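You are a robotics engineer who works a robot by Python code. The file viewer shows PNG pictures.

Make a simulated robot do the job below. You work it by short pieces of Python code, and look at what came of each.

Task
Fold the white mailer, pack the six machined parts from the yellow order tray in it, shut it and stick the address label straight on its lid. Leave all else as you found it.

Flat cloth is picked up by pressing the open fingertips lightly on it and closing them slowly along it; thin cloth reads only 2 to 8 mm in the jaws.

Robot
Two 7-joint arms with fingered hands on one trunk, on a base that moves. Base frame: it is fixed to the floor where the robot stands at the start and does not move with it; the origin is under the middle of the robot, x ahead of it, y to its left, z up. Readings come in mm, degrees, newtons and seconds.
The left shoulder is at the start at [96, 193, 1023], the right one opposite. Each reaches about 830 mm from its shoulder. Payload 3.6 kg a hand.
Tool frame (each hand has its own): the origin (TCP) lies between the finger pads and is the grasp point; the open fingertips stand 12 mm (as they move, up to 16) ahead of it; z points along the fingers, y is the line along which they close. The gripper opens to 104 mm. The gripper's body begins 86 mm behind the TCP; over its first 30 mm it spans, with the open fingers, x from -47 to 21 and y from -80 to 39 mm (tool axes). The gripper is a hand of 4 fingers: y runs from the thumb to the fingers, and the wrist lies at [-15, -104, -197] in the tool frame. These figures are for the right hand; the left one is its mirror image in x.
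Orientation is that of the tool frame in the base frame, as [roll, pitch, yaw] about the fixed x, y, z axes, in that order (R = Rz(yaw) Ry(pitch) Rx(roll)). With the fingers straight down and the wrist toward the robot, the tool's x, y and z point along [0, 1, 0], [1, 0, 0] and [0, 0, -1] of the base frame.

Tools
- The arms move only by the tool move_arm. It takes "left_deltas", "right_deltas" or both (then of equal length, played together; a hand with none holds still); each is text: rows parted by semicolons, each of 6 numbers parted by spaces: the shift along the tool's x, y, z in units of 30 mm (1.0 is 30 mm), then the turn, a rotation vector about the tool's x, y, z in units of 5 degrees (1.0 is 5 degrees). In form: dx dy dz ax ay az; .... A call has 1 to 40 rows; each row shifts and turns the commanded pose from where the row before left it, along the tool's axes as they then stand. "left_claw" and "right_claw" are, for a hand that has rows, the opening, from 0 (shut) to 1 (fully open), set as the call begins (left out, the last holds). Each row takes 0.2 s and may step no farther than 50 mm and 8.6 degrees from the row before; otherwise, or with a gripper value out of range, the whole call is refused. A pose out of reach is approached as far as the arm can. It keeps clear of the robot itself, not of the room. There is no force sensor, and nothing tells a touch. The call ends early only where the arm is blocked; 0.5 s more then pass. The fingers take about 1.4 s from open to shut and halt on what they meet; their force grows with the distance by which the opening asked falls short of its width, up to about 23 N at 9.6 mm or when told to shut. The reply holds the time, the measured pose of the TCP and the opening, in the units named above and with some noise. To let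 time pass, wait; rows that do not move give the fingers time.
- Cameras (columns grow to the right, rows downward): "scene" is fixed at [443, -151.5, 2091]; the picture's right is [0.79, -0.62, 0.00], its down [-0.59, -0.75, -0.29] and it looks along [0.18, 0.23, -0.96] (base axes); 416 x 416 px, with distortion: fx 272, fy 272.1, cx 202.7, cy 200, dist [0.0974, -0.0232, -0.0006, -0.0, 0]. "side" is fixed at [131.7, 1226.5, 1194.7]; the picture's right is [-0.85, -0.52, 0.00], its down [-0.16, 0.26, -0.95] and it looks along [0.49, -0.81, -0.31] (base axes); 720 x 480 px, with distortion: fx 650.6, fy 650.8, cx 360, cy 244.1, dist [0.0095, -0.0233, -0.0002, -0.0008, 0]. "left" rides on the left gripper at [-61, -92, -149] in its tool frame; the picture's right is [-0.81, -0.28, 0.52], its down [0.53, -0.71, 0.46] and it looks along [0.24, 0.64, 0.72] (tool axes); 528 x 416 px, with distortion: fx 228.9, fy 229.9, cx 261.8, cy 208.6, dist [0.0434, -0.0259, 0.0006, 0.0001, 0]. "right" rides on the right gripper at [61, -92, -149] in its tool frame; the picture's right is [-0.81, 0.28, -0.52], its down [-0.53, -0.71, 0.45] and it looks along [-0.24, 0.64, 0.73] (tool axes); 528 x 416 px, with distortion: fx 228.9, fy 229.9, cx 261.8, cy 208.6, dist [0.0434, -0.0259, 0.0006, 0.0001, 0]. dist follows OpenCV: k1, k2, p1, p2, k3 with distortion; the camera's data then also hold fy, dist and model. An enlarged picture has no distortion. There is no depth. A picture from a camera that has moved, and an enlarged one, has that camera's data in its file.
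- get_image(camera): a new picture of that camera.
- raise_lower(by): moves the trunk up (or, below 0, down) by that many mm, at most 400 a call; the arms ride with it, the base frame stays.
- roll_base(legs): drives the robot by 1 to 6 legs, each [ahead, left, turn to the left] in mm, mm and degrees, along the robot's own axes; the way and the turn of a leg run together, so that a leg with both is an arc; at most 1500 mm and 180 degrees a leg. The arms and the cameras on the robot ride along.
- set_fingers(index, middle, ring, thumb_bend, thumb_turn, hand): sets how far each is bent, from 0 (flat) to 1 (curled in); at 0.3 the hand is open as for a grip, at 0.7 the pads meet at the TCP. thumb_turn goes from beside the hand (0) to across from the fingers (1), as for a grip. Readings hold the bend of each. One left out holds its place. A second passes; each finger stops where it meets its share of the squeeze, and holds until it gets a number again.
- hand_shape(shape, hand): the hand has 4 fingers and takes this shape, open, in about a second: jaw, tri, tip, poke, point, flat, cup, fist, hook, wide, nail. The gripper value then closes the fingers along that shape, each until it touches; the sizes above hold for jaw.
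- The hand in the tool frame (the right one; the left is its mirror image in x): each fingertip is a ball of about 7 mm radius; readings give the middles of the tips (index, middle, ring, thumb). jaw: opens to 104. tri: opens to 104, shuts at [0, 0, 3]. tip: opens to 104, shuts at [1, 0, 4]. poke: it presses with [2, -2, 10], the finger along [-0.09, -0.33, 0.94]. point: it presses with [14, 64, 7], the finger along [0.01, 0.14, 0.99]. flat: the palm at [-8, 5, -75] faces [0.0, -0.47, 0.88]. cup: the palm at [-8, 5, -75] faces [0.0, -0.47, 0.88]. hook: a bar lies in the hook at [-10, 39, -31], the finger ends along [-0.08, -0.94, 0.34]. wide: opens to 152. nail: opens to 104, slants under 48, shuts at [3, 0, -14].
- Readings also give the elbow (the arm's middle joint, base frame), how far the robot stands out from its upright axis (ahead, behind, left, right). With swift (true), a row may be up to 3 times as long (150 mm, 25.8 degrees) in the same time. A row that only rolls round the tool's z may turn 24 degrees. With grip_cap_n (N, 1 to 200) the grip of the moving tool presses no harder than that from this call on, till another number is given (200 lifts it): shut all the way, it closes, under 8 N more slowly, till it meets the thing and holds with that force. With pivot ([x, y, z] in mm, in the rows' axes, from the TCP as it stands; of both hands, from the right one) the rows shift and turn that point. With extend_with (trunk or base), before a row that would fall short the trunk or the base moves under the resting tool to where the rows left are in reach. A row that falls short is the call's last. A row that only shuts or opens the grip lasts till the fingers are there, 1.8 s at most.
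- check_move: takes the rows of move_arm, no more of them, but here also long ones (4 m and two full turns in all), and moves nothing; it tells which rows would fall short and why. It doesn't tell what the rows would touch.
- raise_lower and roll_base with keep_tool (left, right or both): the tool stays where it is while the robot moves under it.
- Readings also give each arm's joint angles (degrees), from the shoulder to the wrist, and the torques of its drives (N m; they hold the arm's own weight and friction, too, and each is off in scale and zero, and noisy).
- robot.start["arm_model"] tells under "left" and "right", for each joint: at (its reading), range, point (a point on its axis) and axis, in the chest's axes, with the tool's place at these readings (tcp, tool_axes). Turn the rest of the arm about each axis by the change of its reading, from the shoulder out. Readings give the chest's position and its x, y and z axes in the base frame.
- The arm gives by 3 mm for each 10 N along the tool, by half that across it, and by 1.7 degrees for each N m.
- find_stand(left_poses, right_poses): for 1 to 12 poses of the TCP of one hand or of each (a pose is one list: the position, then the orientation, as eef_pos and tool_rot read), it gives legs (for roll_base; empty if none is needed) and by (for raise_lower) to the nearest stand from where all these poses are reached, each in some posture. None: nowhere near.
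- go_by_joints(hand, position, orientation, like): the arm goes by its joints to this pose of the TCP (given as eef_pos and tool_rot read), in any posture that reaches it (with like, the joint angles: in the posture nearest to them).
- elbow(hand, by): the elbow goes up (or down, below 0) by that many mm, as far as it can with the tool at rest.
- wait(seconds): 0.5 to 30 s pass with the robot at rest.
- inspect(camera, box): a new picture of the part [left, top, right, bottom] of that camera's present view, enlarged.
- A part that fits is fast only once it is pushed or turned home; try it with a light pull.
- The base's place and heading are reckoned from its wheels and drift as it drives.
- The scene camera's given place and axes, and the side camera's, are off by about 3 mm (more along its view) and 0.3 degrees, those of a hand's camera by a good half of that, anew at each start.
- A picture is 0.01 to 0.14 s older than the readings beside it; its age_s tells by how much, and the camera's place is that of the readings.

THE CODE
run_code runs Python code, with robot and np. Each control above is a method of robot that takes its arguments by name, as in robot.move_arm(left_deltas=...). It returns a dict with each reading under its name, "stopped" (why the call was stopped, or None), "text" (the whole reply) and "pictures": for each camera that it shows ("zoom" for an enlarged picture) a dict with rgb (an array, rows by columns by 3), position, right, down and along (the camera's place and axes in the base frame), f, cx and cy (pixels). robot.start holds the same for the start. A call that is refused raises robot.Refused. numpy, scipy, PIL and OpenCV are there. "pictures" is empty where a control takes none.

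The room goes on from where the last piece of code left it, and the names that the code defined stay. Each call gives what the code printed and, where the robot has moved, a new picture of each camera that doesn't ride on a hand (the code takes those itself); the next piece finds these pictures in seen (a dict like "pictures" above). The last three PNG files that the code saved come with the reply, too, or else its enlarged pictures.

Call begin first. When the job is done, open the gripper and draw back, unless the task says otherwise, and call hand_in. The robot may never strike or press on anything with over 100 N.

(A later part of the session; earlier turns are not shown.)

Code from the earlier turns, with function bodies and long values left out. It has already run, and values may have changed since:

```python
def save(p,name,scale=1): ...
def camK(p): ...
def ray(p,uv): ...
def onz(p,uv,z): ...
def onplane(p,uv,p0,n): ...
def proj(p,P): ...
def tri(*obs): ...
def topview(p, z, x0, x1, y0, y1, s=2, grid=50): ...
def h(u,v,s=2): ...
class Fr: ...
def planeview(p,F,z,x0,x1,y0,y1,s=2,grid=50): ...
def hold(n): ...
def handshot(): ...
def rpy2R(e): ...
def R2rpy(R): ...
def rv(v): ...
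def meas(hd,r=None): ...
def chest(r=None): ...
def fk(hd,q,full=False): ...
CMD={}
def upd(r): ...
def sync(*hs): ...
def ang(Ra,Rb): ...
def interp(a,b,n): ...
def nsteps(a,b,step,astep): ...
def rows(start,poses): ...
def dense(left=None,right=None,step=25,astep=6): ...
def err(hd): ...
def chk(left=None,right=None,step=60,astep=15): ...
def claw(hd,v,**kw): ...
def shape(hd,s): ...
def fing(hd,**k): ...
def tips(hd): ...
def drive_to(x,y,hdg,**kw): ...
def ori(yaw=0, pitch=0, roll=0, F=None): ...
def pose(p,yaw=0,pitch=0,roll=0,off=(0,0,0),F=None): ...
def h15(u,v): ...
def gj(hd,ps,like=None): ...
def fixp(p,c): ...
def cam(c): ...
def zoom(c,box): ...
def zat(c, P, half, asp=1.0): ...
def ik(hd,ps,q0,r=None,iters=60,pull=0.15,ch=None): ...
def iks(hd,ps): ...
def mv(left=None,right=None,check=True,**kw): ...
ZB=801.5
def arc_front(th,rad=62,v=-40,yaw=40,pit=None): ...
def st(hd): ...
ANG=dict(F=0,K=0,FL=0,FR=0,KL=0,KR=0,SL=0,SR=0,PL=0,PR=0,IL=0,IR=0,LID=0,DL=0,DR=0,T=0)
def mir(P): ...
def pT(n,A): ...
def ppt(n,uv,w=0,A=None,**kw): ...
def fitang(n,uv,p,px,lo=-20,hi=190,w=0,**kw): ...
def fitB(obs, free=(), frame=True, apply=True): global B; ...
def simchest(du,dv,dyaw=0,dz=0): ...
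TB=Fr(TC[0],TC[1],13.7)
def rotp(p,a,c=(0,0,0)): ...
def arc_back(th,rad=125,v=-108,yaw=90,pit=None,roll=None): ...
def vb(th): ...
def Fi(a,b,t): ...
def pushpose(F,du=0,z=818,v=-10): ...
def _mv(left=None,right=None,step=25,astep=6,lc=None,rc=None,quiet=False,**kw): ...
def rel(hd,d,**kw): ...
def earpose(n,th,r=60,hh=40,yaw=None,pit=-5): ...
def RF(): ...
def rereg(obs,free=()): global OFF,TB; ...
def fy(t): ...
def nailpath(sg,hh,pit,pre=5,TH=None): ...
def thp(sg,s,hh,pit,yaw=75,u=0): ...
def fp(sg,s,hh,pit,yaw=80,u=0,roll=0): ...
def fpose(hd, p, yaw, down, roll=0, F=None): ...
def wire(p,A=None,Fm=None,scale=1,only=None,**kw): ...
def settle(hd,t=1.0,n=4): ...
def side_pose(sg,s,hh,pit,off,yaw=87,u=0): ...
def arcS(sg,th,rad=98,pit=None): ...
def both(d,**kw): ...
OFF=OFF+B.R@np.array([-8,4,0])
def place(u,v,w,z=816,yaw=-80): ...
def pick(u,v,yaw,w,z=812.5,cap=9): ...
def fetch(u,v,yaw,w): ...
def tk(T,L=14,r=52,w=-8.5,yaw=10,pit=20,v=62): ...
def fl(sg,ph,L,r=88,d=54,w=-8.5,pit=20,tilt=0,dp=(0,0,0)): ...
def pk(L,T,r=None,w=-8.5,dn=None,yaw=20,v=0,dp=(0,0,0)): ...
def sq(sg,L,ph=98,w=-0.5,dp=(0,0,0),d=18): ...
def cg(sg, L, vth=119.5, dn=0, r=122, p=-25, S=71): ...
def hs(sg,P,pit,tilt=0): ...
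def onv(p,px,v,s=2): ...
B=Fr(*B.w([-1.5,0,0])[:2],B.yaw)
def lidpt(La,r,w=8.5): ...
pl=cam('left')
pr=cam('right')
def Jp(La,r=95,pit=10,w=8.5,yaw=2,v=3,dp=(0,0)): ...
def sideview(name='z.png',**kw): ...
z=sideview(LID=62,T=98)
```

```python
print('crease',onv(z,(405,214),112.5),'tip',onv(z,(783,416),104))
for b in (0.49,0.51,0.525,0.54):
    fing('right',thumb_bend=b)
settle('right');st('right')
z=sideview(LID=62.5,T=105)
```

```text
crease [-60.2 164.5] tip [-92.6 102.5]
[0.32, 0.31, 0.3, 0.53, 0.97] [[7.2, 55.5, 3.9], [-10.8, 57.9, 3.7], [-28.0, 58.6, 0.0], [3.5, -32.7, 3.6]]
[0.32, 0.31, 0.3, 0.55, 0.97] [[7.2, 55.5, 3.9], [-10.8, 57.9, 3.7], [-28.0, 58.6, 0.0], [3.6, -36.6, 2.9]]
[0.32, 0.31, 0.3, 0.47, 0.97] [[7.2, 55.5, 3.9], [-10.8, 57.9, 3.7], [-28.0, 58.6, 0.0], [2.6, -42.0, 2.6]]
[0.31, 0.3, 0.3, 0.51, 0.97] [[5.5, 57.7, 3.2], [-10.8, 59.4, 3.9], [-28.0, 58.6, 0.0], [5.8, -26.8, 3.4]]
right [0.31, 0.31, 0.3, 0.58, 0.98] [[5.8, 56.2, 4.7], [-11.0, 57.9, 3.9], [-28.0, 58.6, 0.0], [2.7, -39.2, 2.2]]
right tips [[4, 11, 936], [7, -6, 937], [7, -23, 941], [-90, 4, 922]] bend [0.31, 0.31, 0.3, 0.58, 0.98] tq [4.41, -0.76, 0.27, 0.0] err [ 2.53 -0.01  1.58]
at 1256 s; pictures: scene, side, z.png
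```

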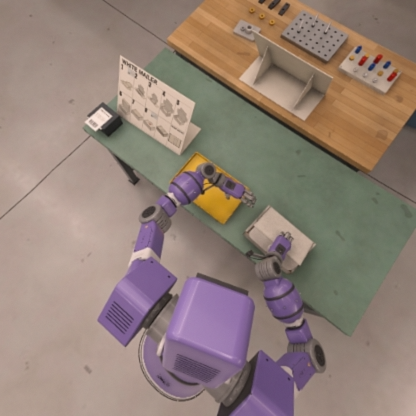

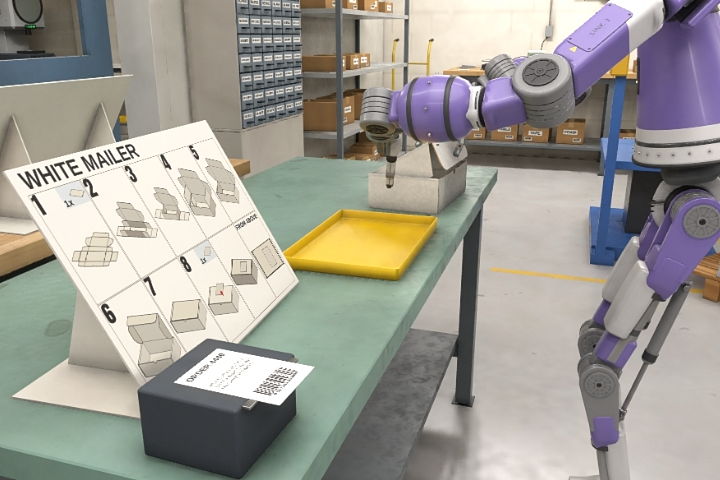

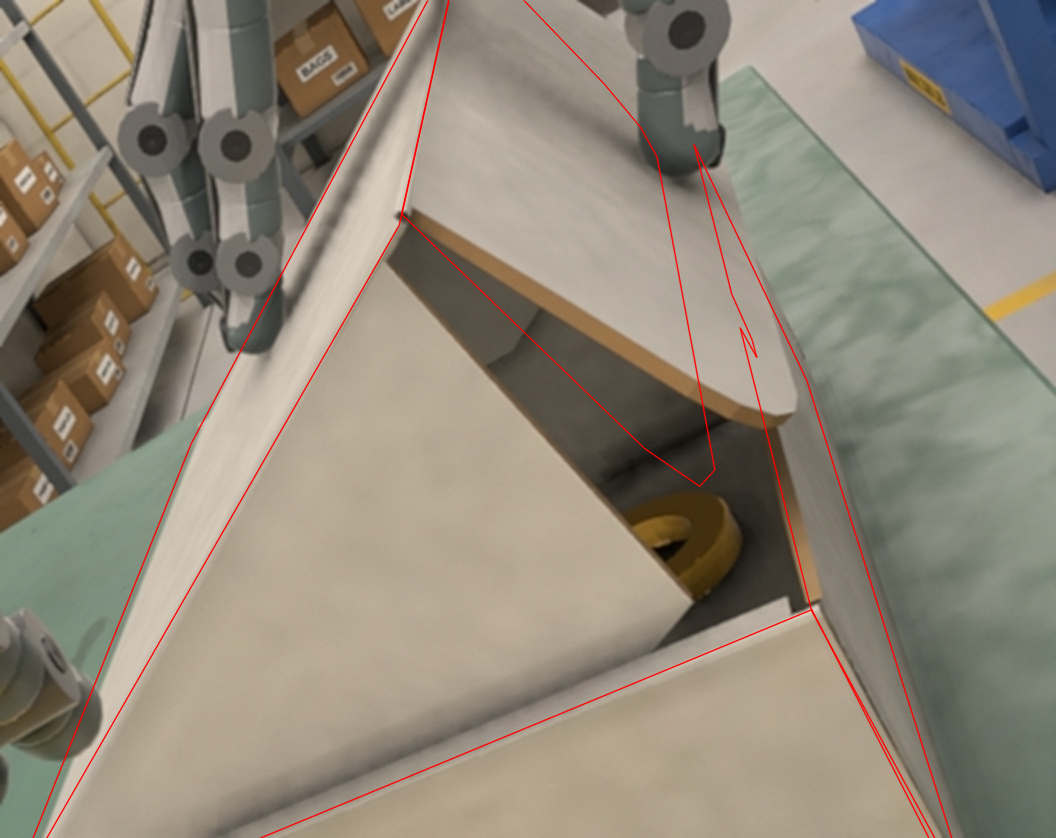

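```python
def Jp(La,r=97,pit=10,w=8.5,yaw=2,v=3,dp=(0,0),S=118):
    q=lidpt(La,r,w)+dp;return pose([q[0],v,ZB+q[1]],yaw,pit,off=np.array([-2,S/2,4.]))
mv(right=[Jp(62.5,S=98)],step=10,rc=0.8);settle('right');st('right')
mv(right=[Jp(62.5,S=86)],step=6,rc=0.68);settle('right');st('right')
z=sideview(LID=62.5,T=105)
```

```text
right at [-42.79   2.46 933.3 ] err [ 1.42 -0.83  2.04] 0.5 w 77.3 q [ 45  29 -59 112   2 -83  65]
right [0.37, 0.38, 0.38, 0.43, 0.98] [[5.7, 48.8, 4.9], [-10.7, 47.7, 4.5], [-27.0, 50.1, -0.3], [3.1, -41.1, 1.6]]
right tips [[5, 10, 937], [5, -6, 938], [7, -23, 943], [-84, 4, 925]] bend [0.37, 0.38, 0.38, 0.43, 0.98] tq [4.03, -0.7, 0.52, 0.12] err [ 0.91 -0.85  2.54]
right at [-36.53   3.59 934.7 ] err [1.77 0.1  2.4 ] 0.4 w 73.0 q [ 46  29 -59 111   3 -82  64]
right [0.4, 0.41, 0.44, 0.44, 0.99] [[6.8, 44.6, 4.2], [-12.0, 44.0, 3.9], [-27.3, 41.6, -0.6], [1.0, -40.5, 2.9]]
right tips [[8, 12, 938], [8, -7, 938], [5, -22, 942], [-76, 3, 925]] bend [0.4, 0.41, 0.44, 0.44, 0.99] tq [4.38, -0.82, 0.38, 0.0] err [1.87 0.08 2.6 ]
at 1266 s; pictures: scene, side, z.png
```

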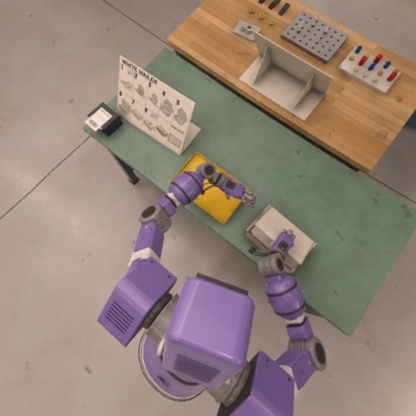

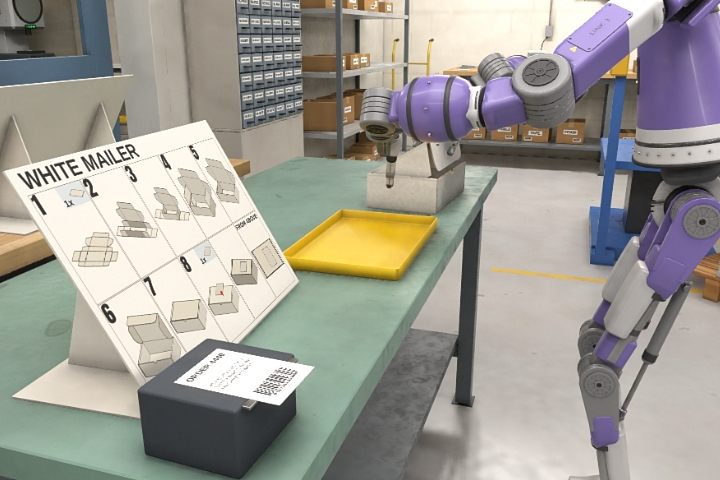

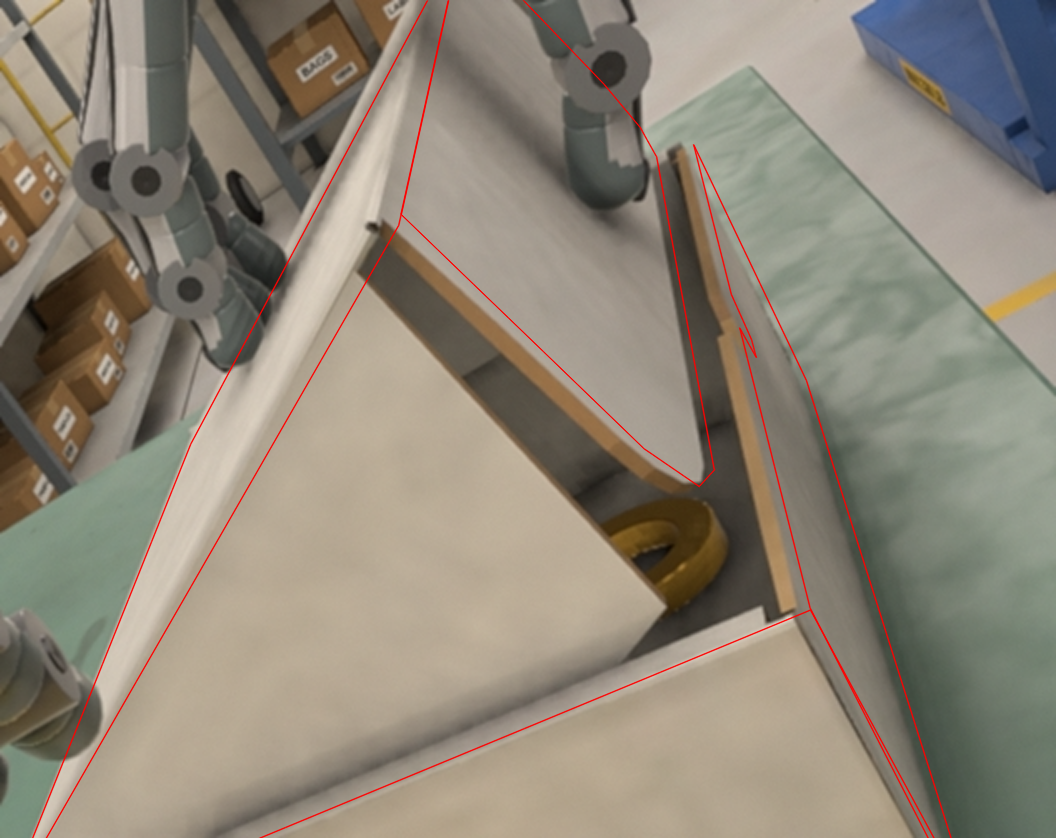

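```python
print('crease',onv(z,(378,228),112.5),'tip',onv(z,(692,484),104),'wall',onv(z,(789,611),126),onv(z,(676,150),-126))
P0,R0_=CMD['right']
rel('right',[-1.5,0,-7],step=2);st('right')
z=sideview('z0.png',LID=66,T=105)
```

```text
crease [-55.9 164.9] tip [-75.9  98.5] wall [-82.5  81.8] [-80.9  82.1]
right at [-37.77   2.78 928.7 ] err [ 2.03 -0.72  3.4 ] 0.3 w 71.8 q [ 45  29 -59 111   1 -81  65]
right tips [[7, 11, 932], [7, -8, 933], [4, -23, 936], [-78, 2, 919]] bend [0.41, 0.41, 0.44, 0.44, 0.99] tq [3.69, -0.53, 0.38, 0.1] err [ 2.03 -0.72  3.4 ]
at 1268 s; pictures: scene, side, z0.png
```

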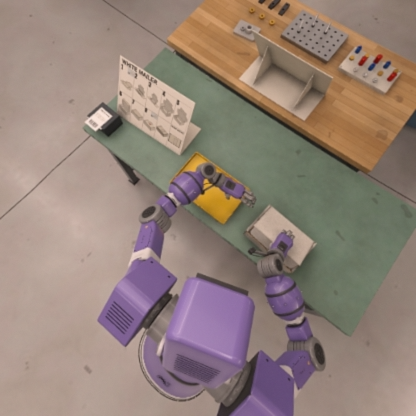

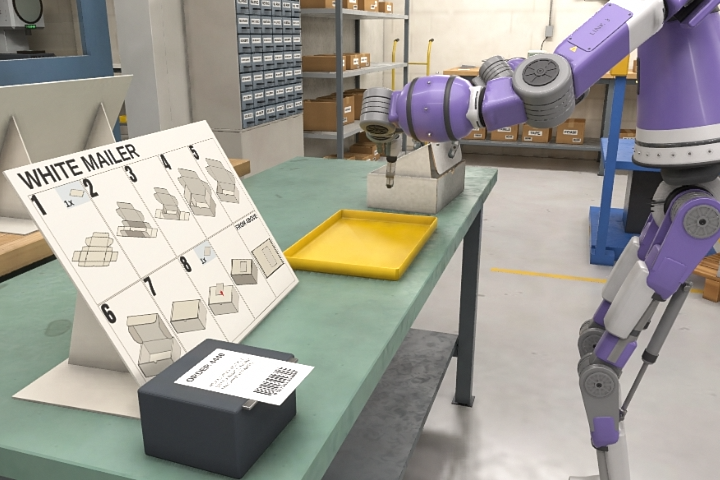

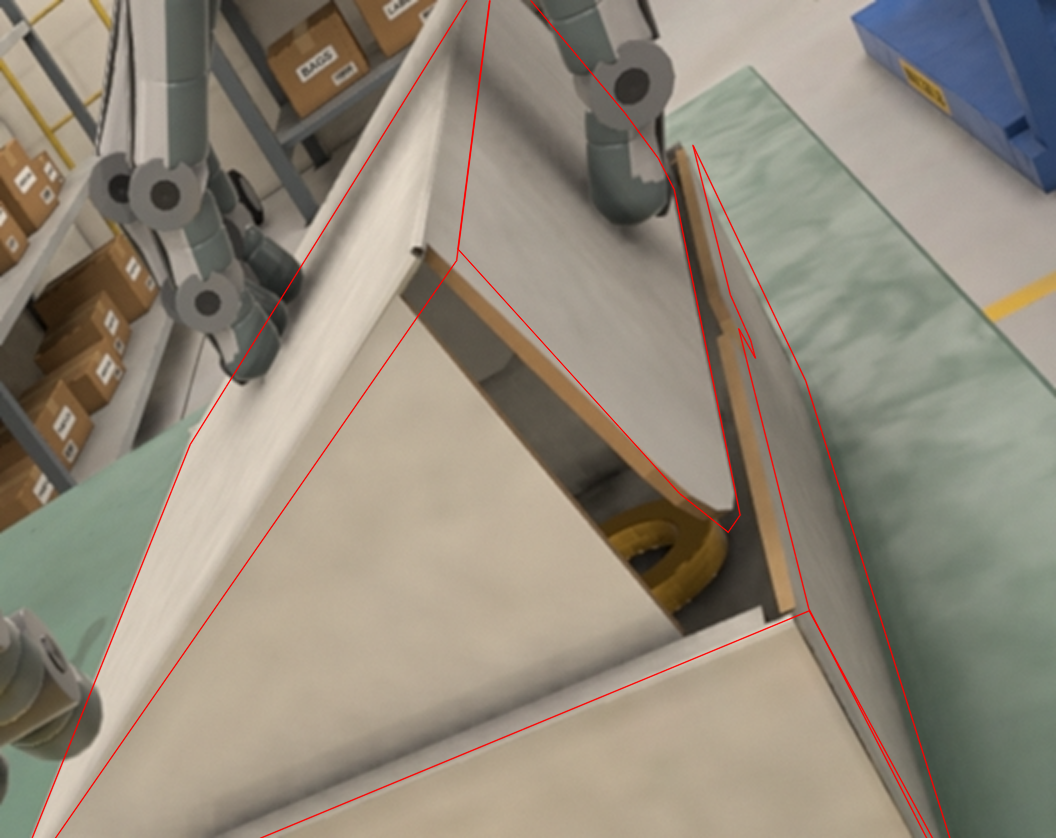

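```python
print('crease',onv(z,(422,252),112.5),'tip',onv(z,(725,514),104),onv(z,(734,503),92),'far tip',onv(z,(668,160),-92))
rel('right',[2.0,0,-2],step=1.5)
rel('right',[1.0,0,-7],step=2);st('right')
z=sideview('z0.png',LID=70,T=105)
```

```text
crease [-59.8 158.2] tip [-78.3  90.8] [-78.8  85.7] far tip [-80.6  90.8]
right at [-36.14   3.53 926.9 ] err [1.66 0.03 3.6 ] 0.3 w 71.8 q [ 45  29 -59 111   1 -81  65]
right at [-36.02   4.93 920.7 ] err [0.78 1.43 4.4 ] 0.5 w 71.8 q [ 45  29 -59 110   0 -80  65]
right tips [[8, 13, 925], [10, -4, 926], [6, -21, 929], [-77, 5, 911]] bend [0.41, 0.4, 0.44, 0.44, 0.99] tq [2.75, -0.5, 0.31, 0.09] err [0.78 1.43 4.4 ]
at 1269 s; pictures: scene, side, z0.png
```

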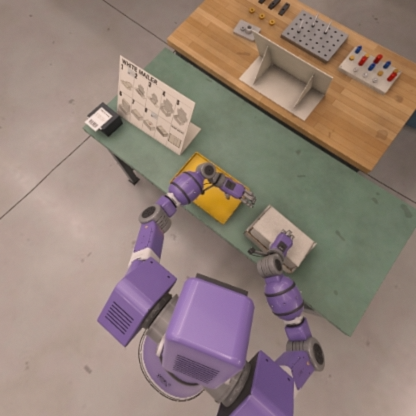

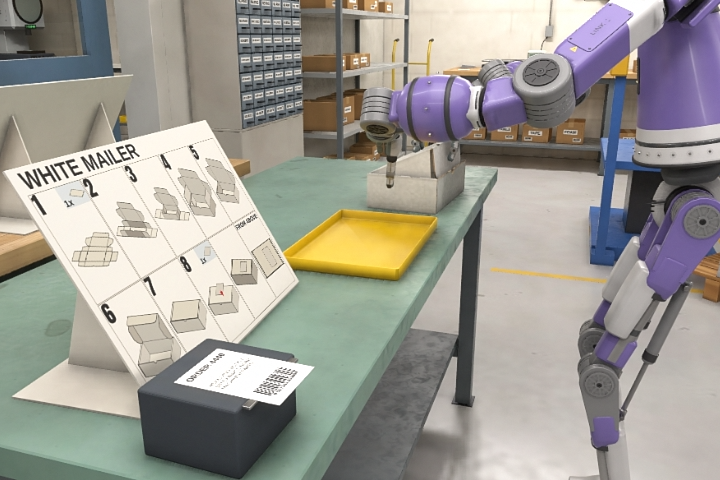

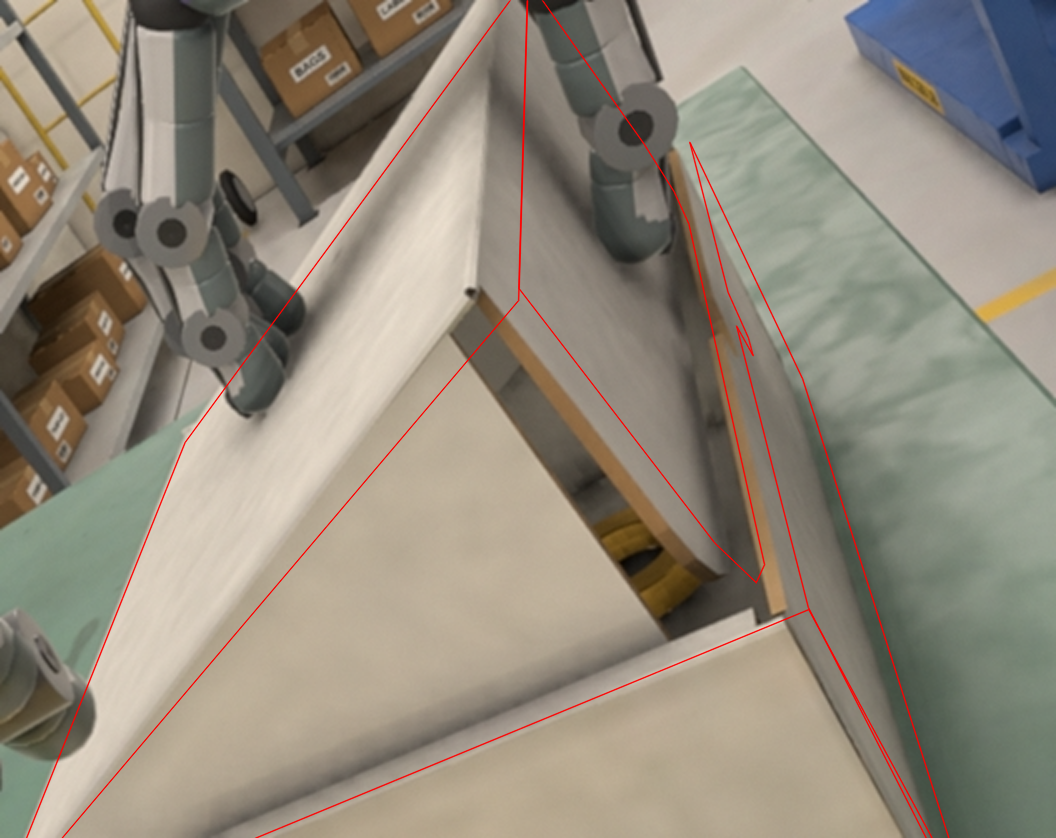

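```python
print('crease',onv(z,(476,293),112.5),'tip',onv(z,(712,578),104),'wall',onv(z,(779,614),126))
rel('right',[-2,0,-5],step=2)
rel('right',[-24,0,-1],step=3);st('right')
z=sideview('z0.png',LID=76,T=98)
pr=cam('right');save(pr,'r.png',2)
```

```text
crease [-63.6 147.7] tip [-71.6  80.1] wall [-81.3  81.8]
right at [-37.42   3.73 915.  ] err [1.38 0.24 3.7 ] 0.5 w 71.5 q [ 44  28 -59 109   0 -79  66]
right at [-61.39   3.29 912.5 ] err [ 1.41 -0.21  2.2 ] 0.4 w 72.1 q [ 42  30 -61 113  -2 -82  67]
right tips [[-20, 11, 916], [-18, -5, 916], [-19, -22, 920], [-103, 2, 902]] bend [0.43, 0.42, 0.43, 0.42, 0.99] tq [4.67, -0.08, 0.16, 0.02] err [ 1.41 -0.21  2.2 ]
at 1273 s; pictures: scene, side, z0.png, r.png
```

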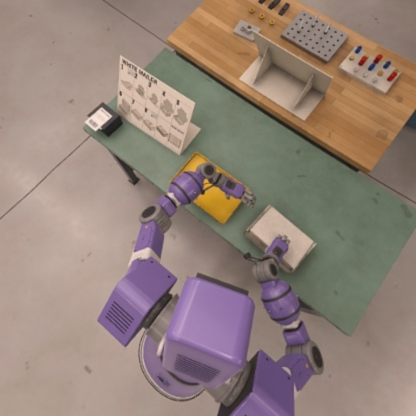

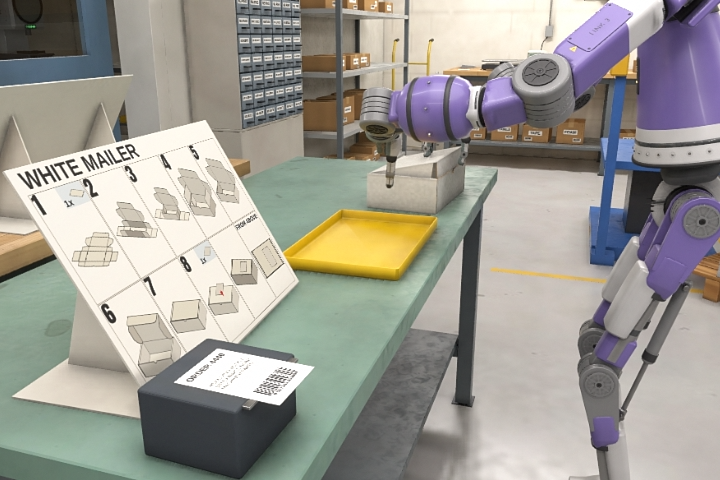

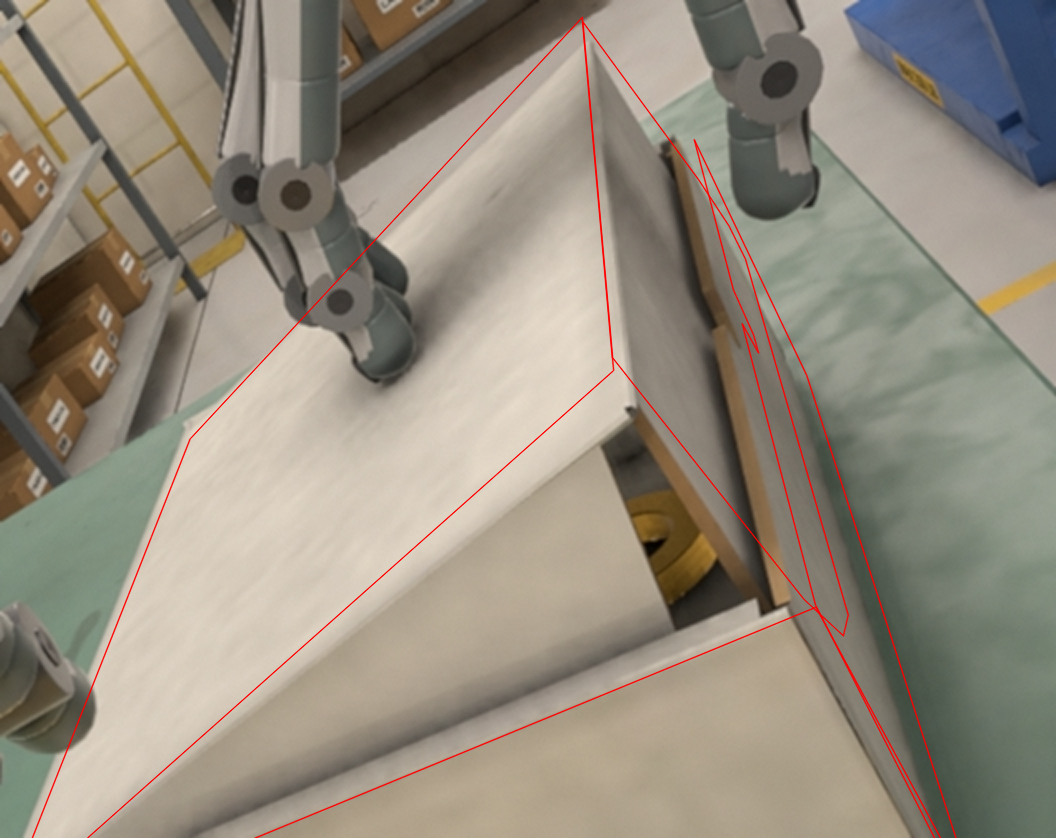

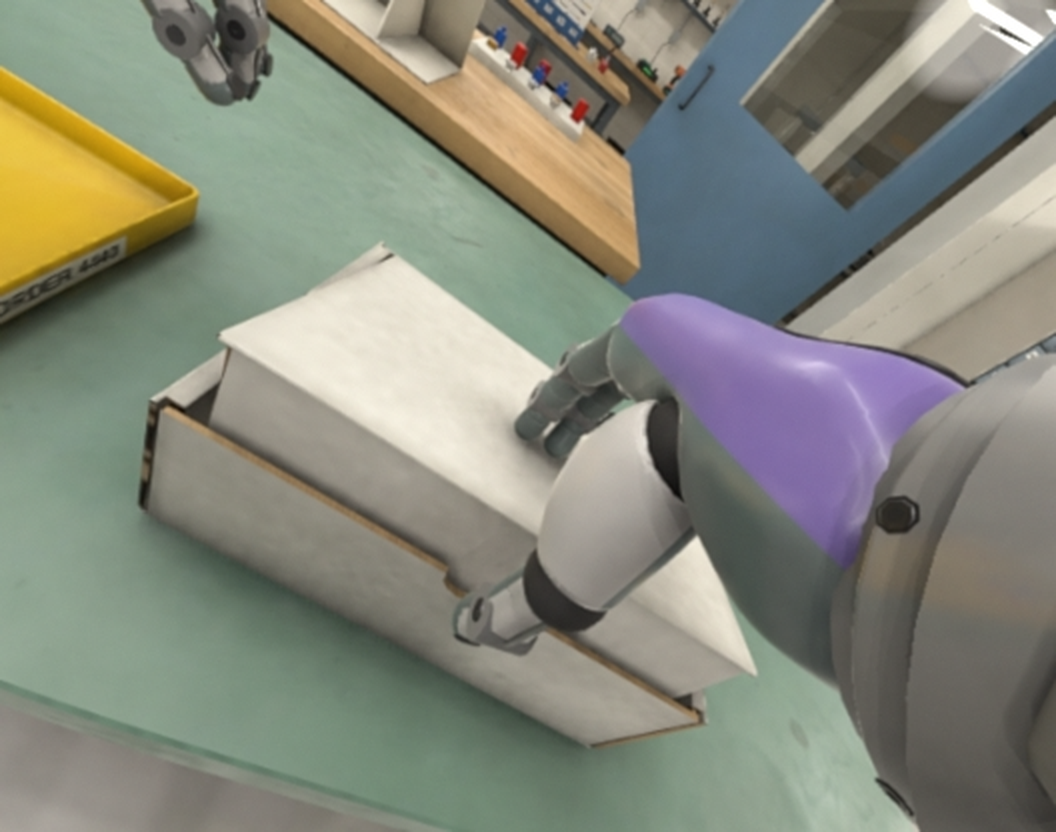

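```python
rel('right',[-20,0,-8],step=3)
rel('right',[-6,0,-14],step=2.5);st('right')
B=Fr(*B.w([5,0,0])[:2],B.yaw)
ANG.update(LID=92,T=89,DL=89,DR=89)
z=sideview('z0.png')
pr=cam('right');save(pr,'r.png',2)
```

```text
right at [-81.03   3.27 904.  ] err [ 1.77 -0.23  1.7 ] 0.4 w 72.1 q [ 39  30 -62 116  -4 -82  69]
right at [-87.69   3.41 890.6 ] err [ 1.11 -0.08  2.3 ] 0.4 w 72.4 q [ 38  30 -63 115  -6 -81  70]
right tips [[-46, 11, 894], [-45, -6, 895], [-45, -22, 898], [-130, 2, 880]] bend [0.43, 0.43, 0.43, 0.42, 0.99] tq [5.09, -0.47, 0.18, 0.04] err [ 1.11 -0.08  2.3 ]
at 1277 s; pictures: scene, side, z0.png, r.png
```

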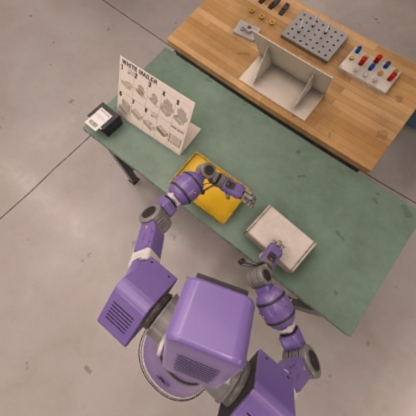

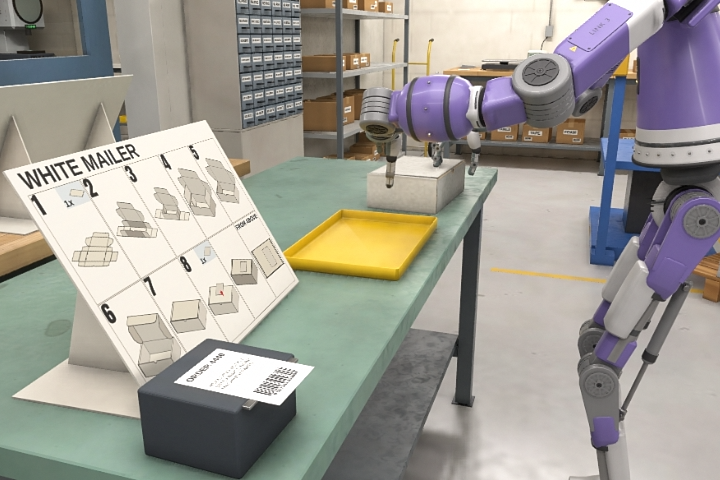

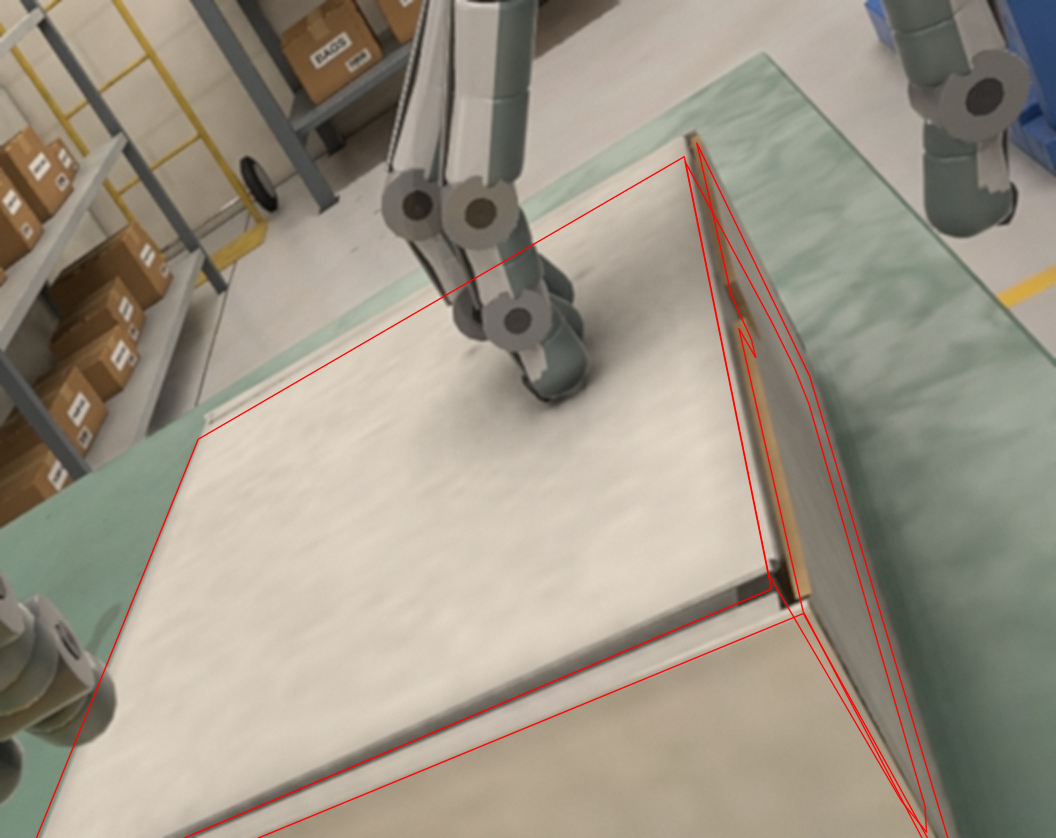

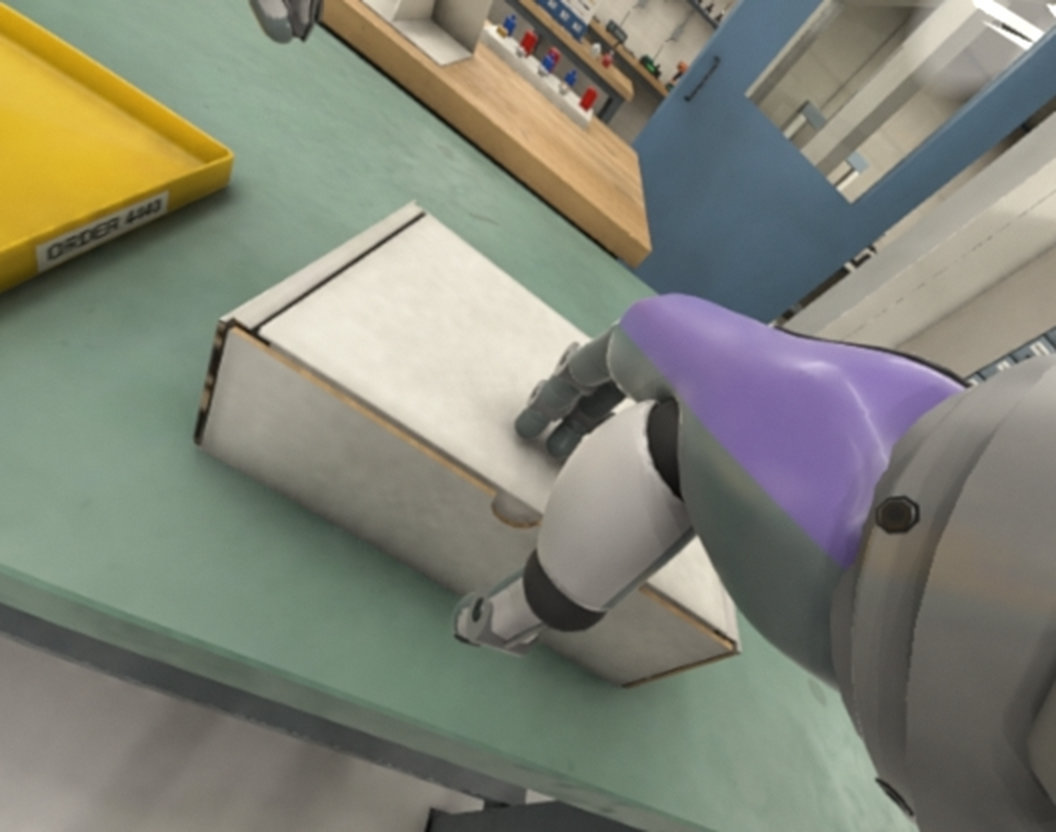

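```python
rel('right',[0,0,-6],step=1.5);upd(robot.wait(seconds=1.5));st('right')
z0=sideview('z0.png')
rel('right',[0,0,10],step=2);rel('right',[0,0,50],step=10);upd(robot.wait(seconds=3))
z=sideview('z1.png')
pr=cam('right');save(pr,'r.png',2)
```

```text
right at [-92.16   2.32 885.4 ] err [ 1.64 -1.18  3.1 ] 0.3 w 71.6 q [ 38  30 -63 114  -7 -80  70]
right tips [[-50, 11, 888], [-48, -6, 888], [-49, -23, 893], [-133, 2, 874]] bend [0.43, 0.42, 0.43, 0.42, 0.99] tq [4.36, -0.54, 0.28, 0.04] err [ 2.38 -0.38  2.6 ]
right at [-92.2    3.94 893.1 ] err [1.6  0.45 0.8 ] 0.6 w 72.7 q [ 38  30 -63 115  -6 -82  70]
right at [-92.39   2.76 943.9 ] err [ 1.41 -0.74  1.6 ] 0.6 w 72.7 q [ 42  31 -60 122  -1 -89  67]
at 1285 s; pictures: scene, side, z0.png, z1.png, r.png
```

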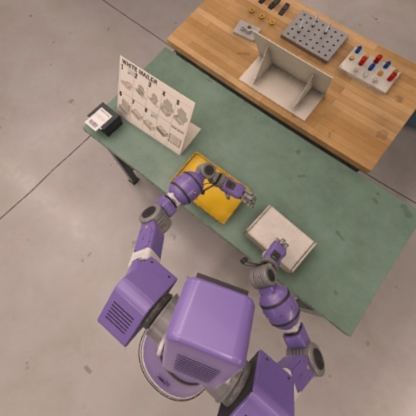

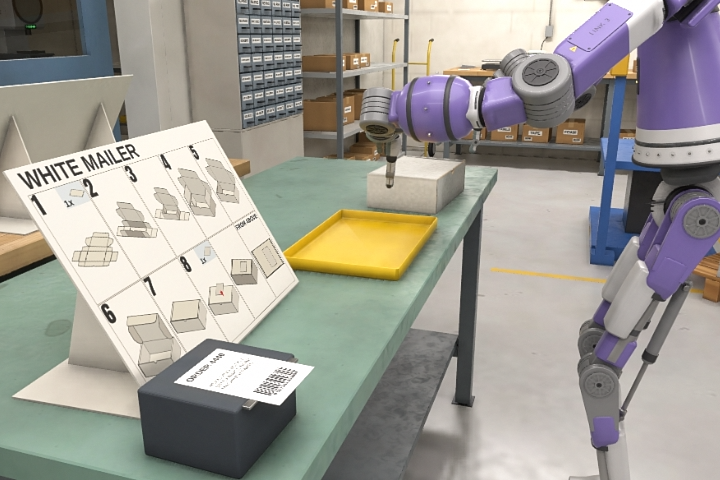

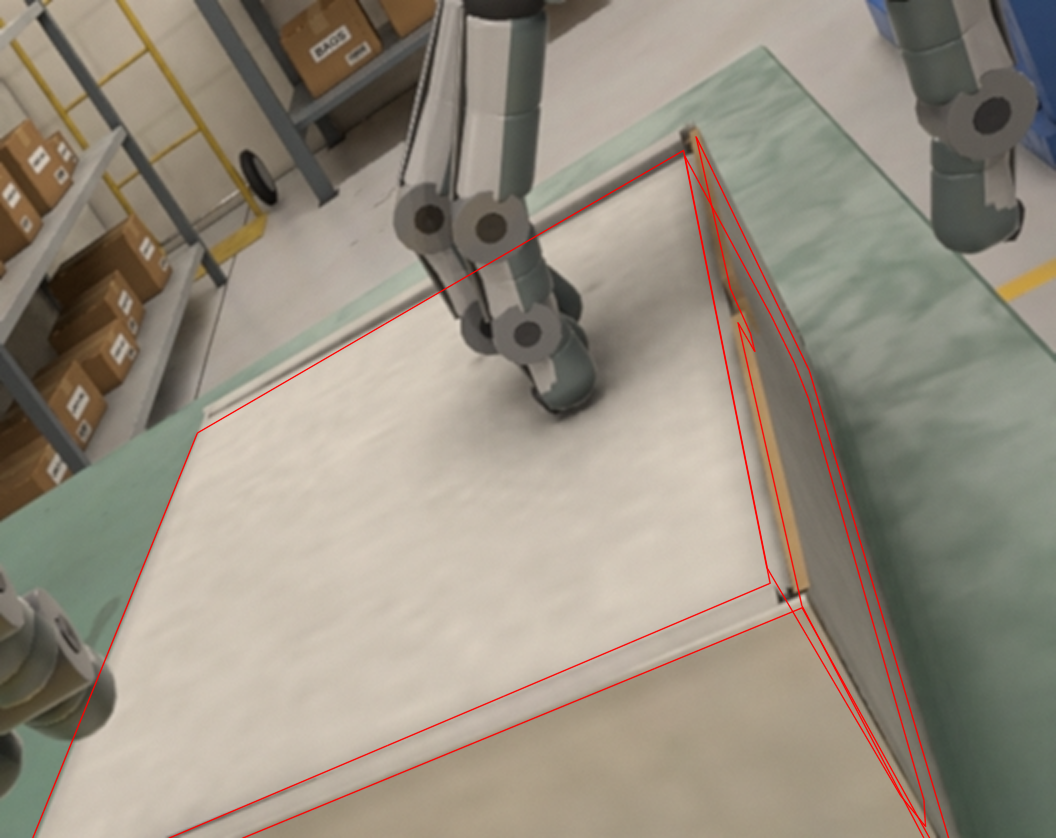

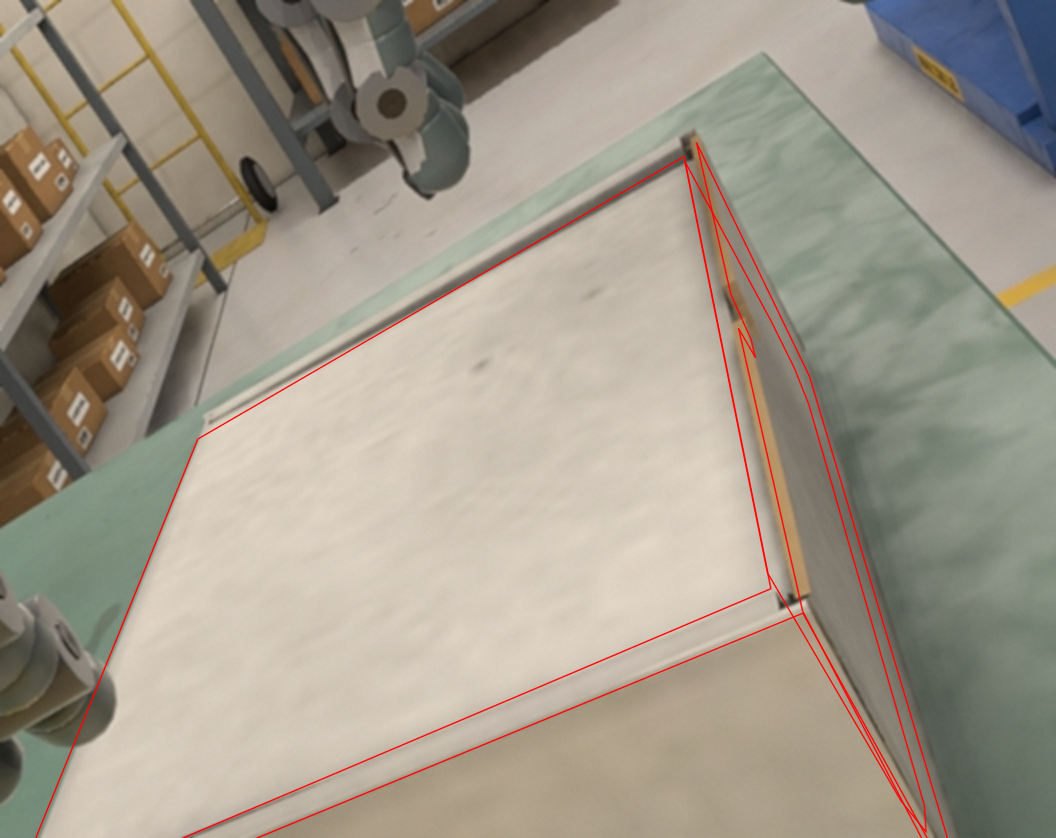

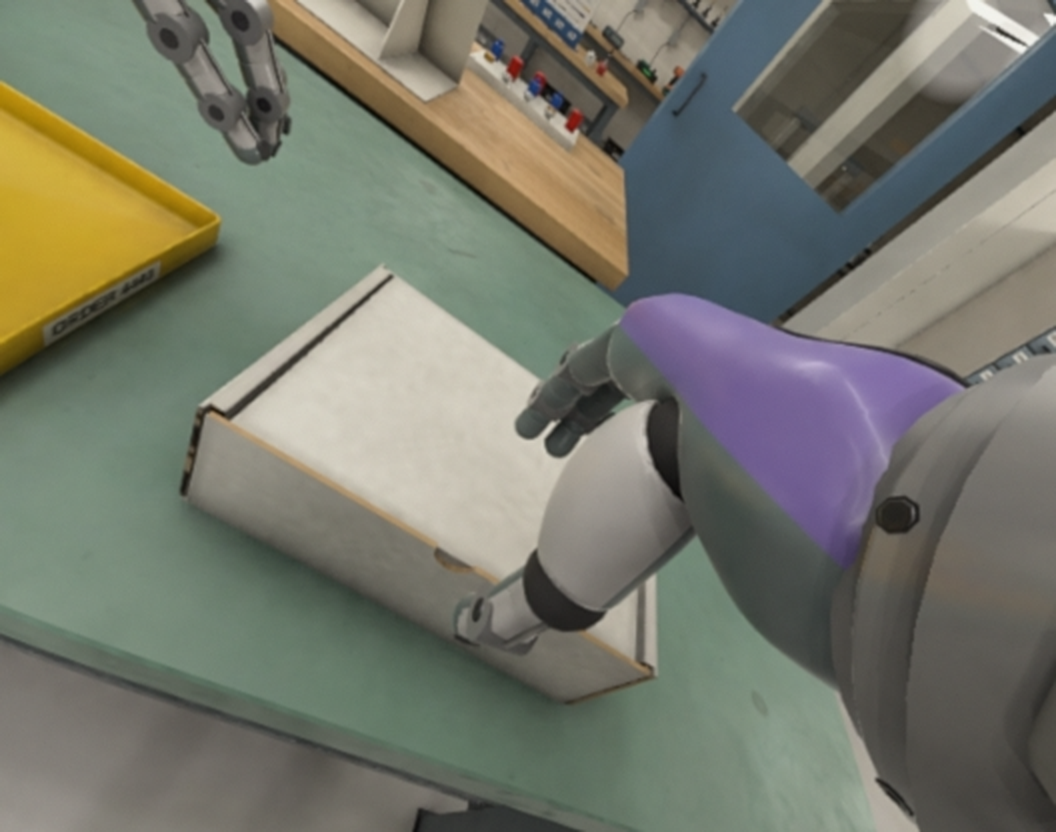

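```python
ANG.update(LID=93.2)
claw('right',1.0)
mv(left=[side_pose(1,235,220,20,(0,0,0),yaw=65,u=-60),pose([-130,240,1080],-50,15)],right=[pose([-100,-80,1020],20,12),pose([-130,-220,1080],50,15)])
z1=zoom('side',[125,325,335,480]);save(z1,'z1.png',1.5)
z2=zoom('side',[195,200,305,330]);save(z2,'z2.png',1.5)
z3=zoom('scene',[75,95,135,145]);save(z3,'z3.png',2)
```

```text
right width 97.6 [0.31, 0.3, 0.3, 0.34, 0.98]
left at [-130.36  239.95 1079.3 ] err [-0.36 -0.05 -0.7 ] 0.3 w 103.6 q [ 41  69 -30 123  88 -50 -17]
right at [-128.03 -221.02 1080.5 ] err [ 1.97 -1.02  0.5 ] 0.3 w 97.6 q [ 46 100 -50 124 121 -25 -41]
at 1297 s; pictures: scene, side, z1.png, z2.png, z3.png
```

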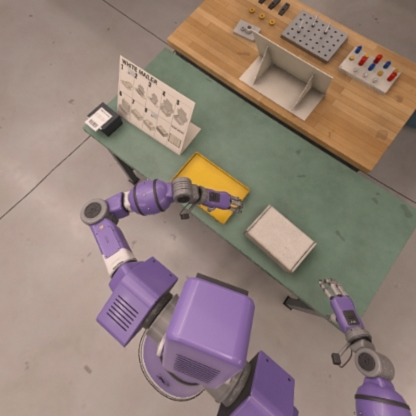

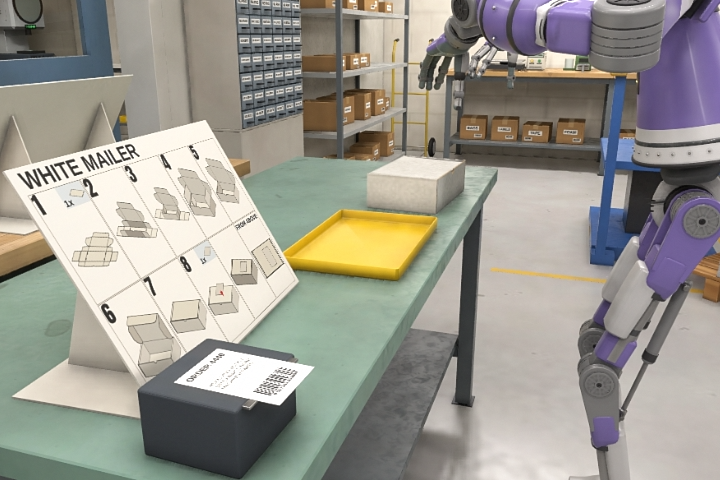

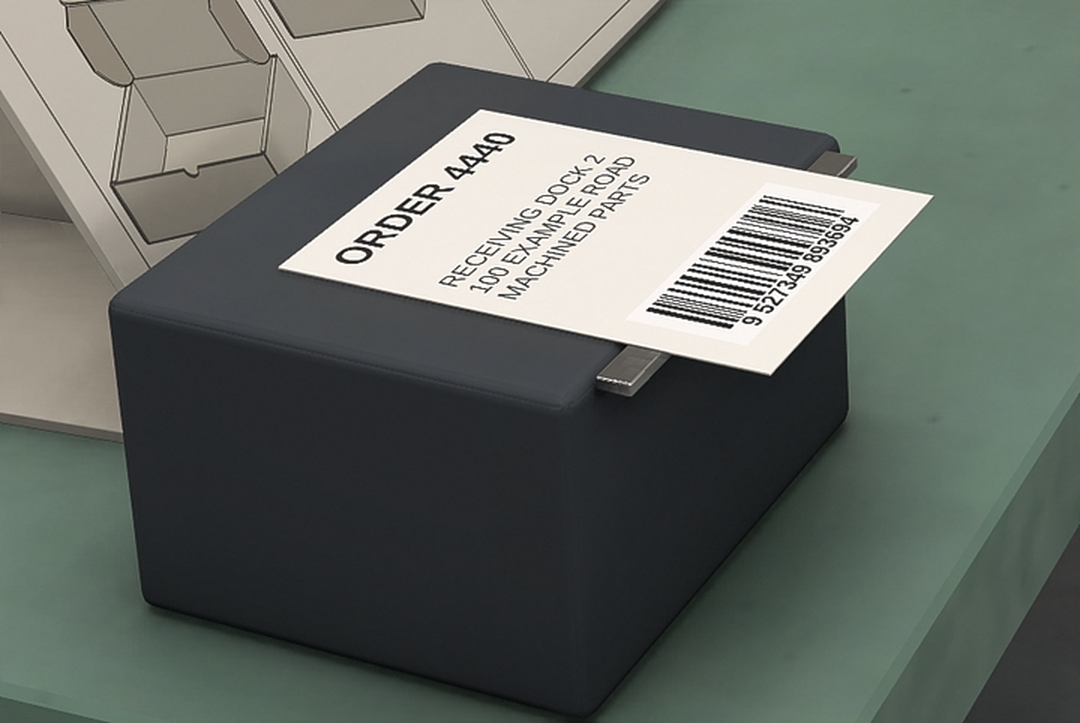

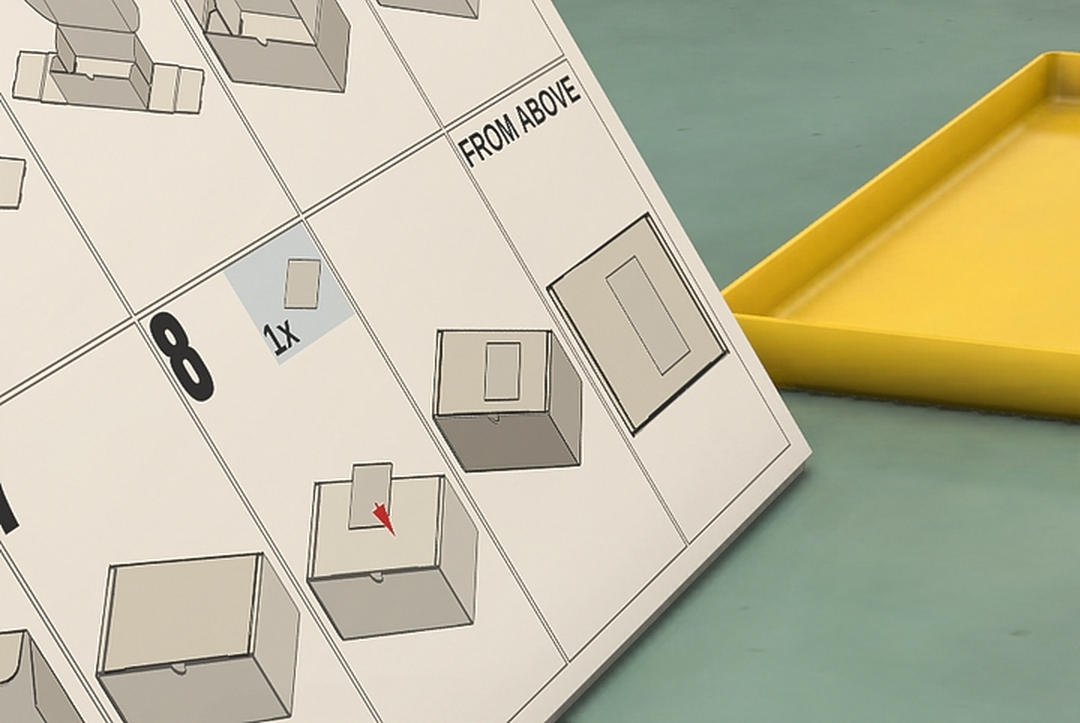

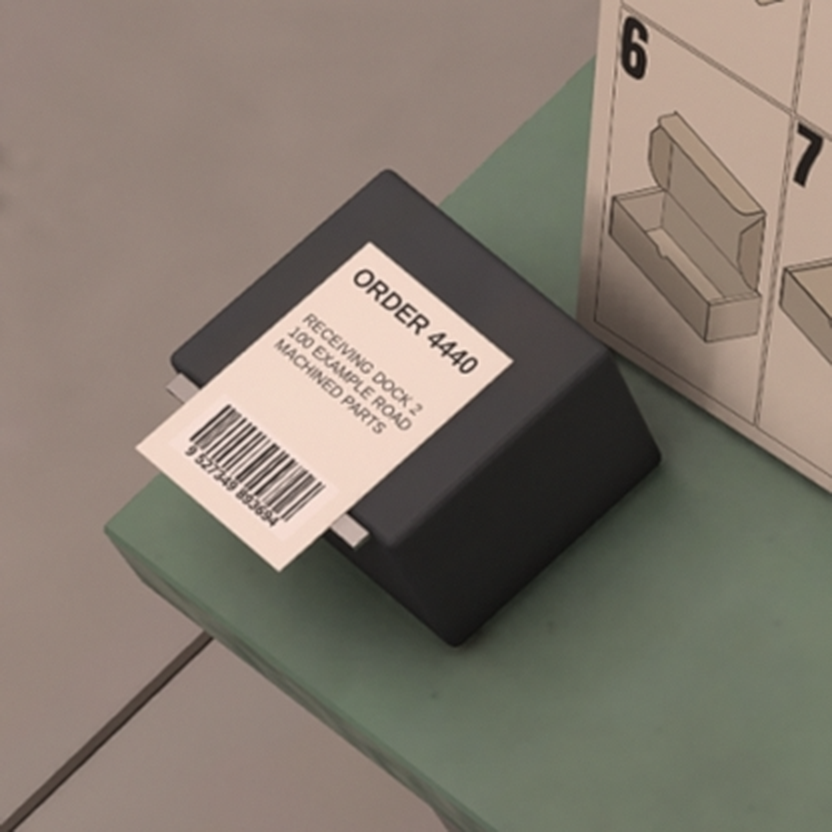

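```python
pts={'far-left':((279,268),(370,242)),'far-right':((480,110),(513,359)),'near-right':((934,196),(279,571)),'near-left':((771,375),(136,448)),'bar-left-front':((632,388),(166,385)),'bar-right-front':((856,157),(356,547)),'body top front-left':((565,405),(172,357)),'body top back-left':((112,305),(387,171))}
LP={}
for k,(a,b) in pts.items():
    X,e=tri((z1,h(a[0],a[1],1.5)),(z3,h(b[0],b[1],2)));LP[k]=X;print(k,np.round(X,1),np.round(TB.l(X),1),np.round(e,1))
print(np.linalg.norm(LP['far-left']-LP['far-right']),np.linalg.norm(LP['far-left']-LP['near-left']),np.linalg.norm(LP['far-right']-LP['near-right']))
d=LP['far-left']+LP['far-right']-LP['near-left']-LP['near-right'];print('heading',np.degrees(np.arctan2(d[1],d[0])),TB.yaw,OFF)
p=zat('side',(0,0,860),45,1.4);save(wire(p,scale=1.5,only=['base','LID','F','SL']),'s.png')
p=zat('scene',(0,0,860),45,1.0);save(wire(p,scale=2,only=['LID','F','SL','SR']),'s2.png')
```

```text
far-left [570.  835.9 879.1] [ 153.9 1546.   879.1] [1.8 1.8]
far-right [584.2 761.9 879. ] [ 149.3 1470.7  879. ] [1.9 1.9]
near-right [472.2 740.7 878.7] [  35.6 1477.8  878.7] [1.2 1.2]
near-left [458.2 815.1 878.8] [  40.4 1553.4  878.8] [1.3 1.3]
bar-left-front [479.9 831.3 877.8] [  65.4 1563.8  877.8] [1.8 1.8]
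bar-right-front [498.8 733.  877.2] [  59.5 1463.8  877.2] [1.3 1.3]
body top front-left [487.9 841.1 876.6] [  75.6 1571.3  876.6] [1.6 1.6]
body top back-left [591.7 860.5 876.2] [ 181.  1564.5  876.2] [1.6 1.6]
75.39320185809306 113.7113712216429 113.96693698885176
heading 10.624885351247443 14.282959008727076 [ -3.09 -11.9    3.  ]
at 1300 s; pictures: s.png, s2.png
```

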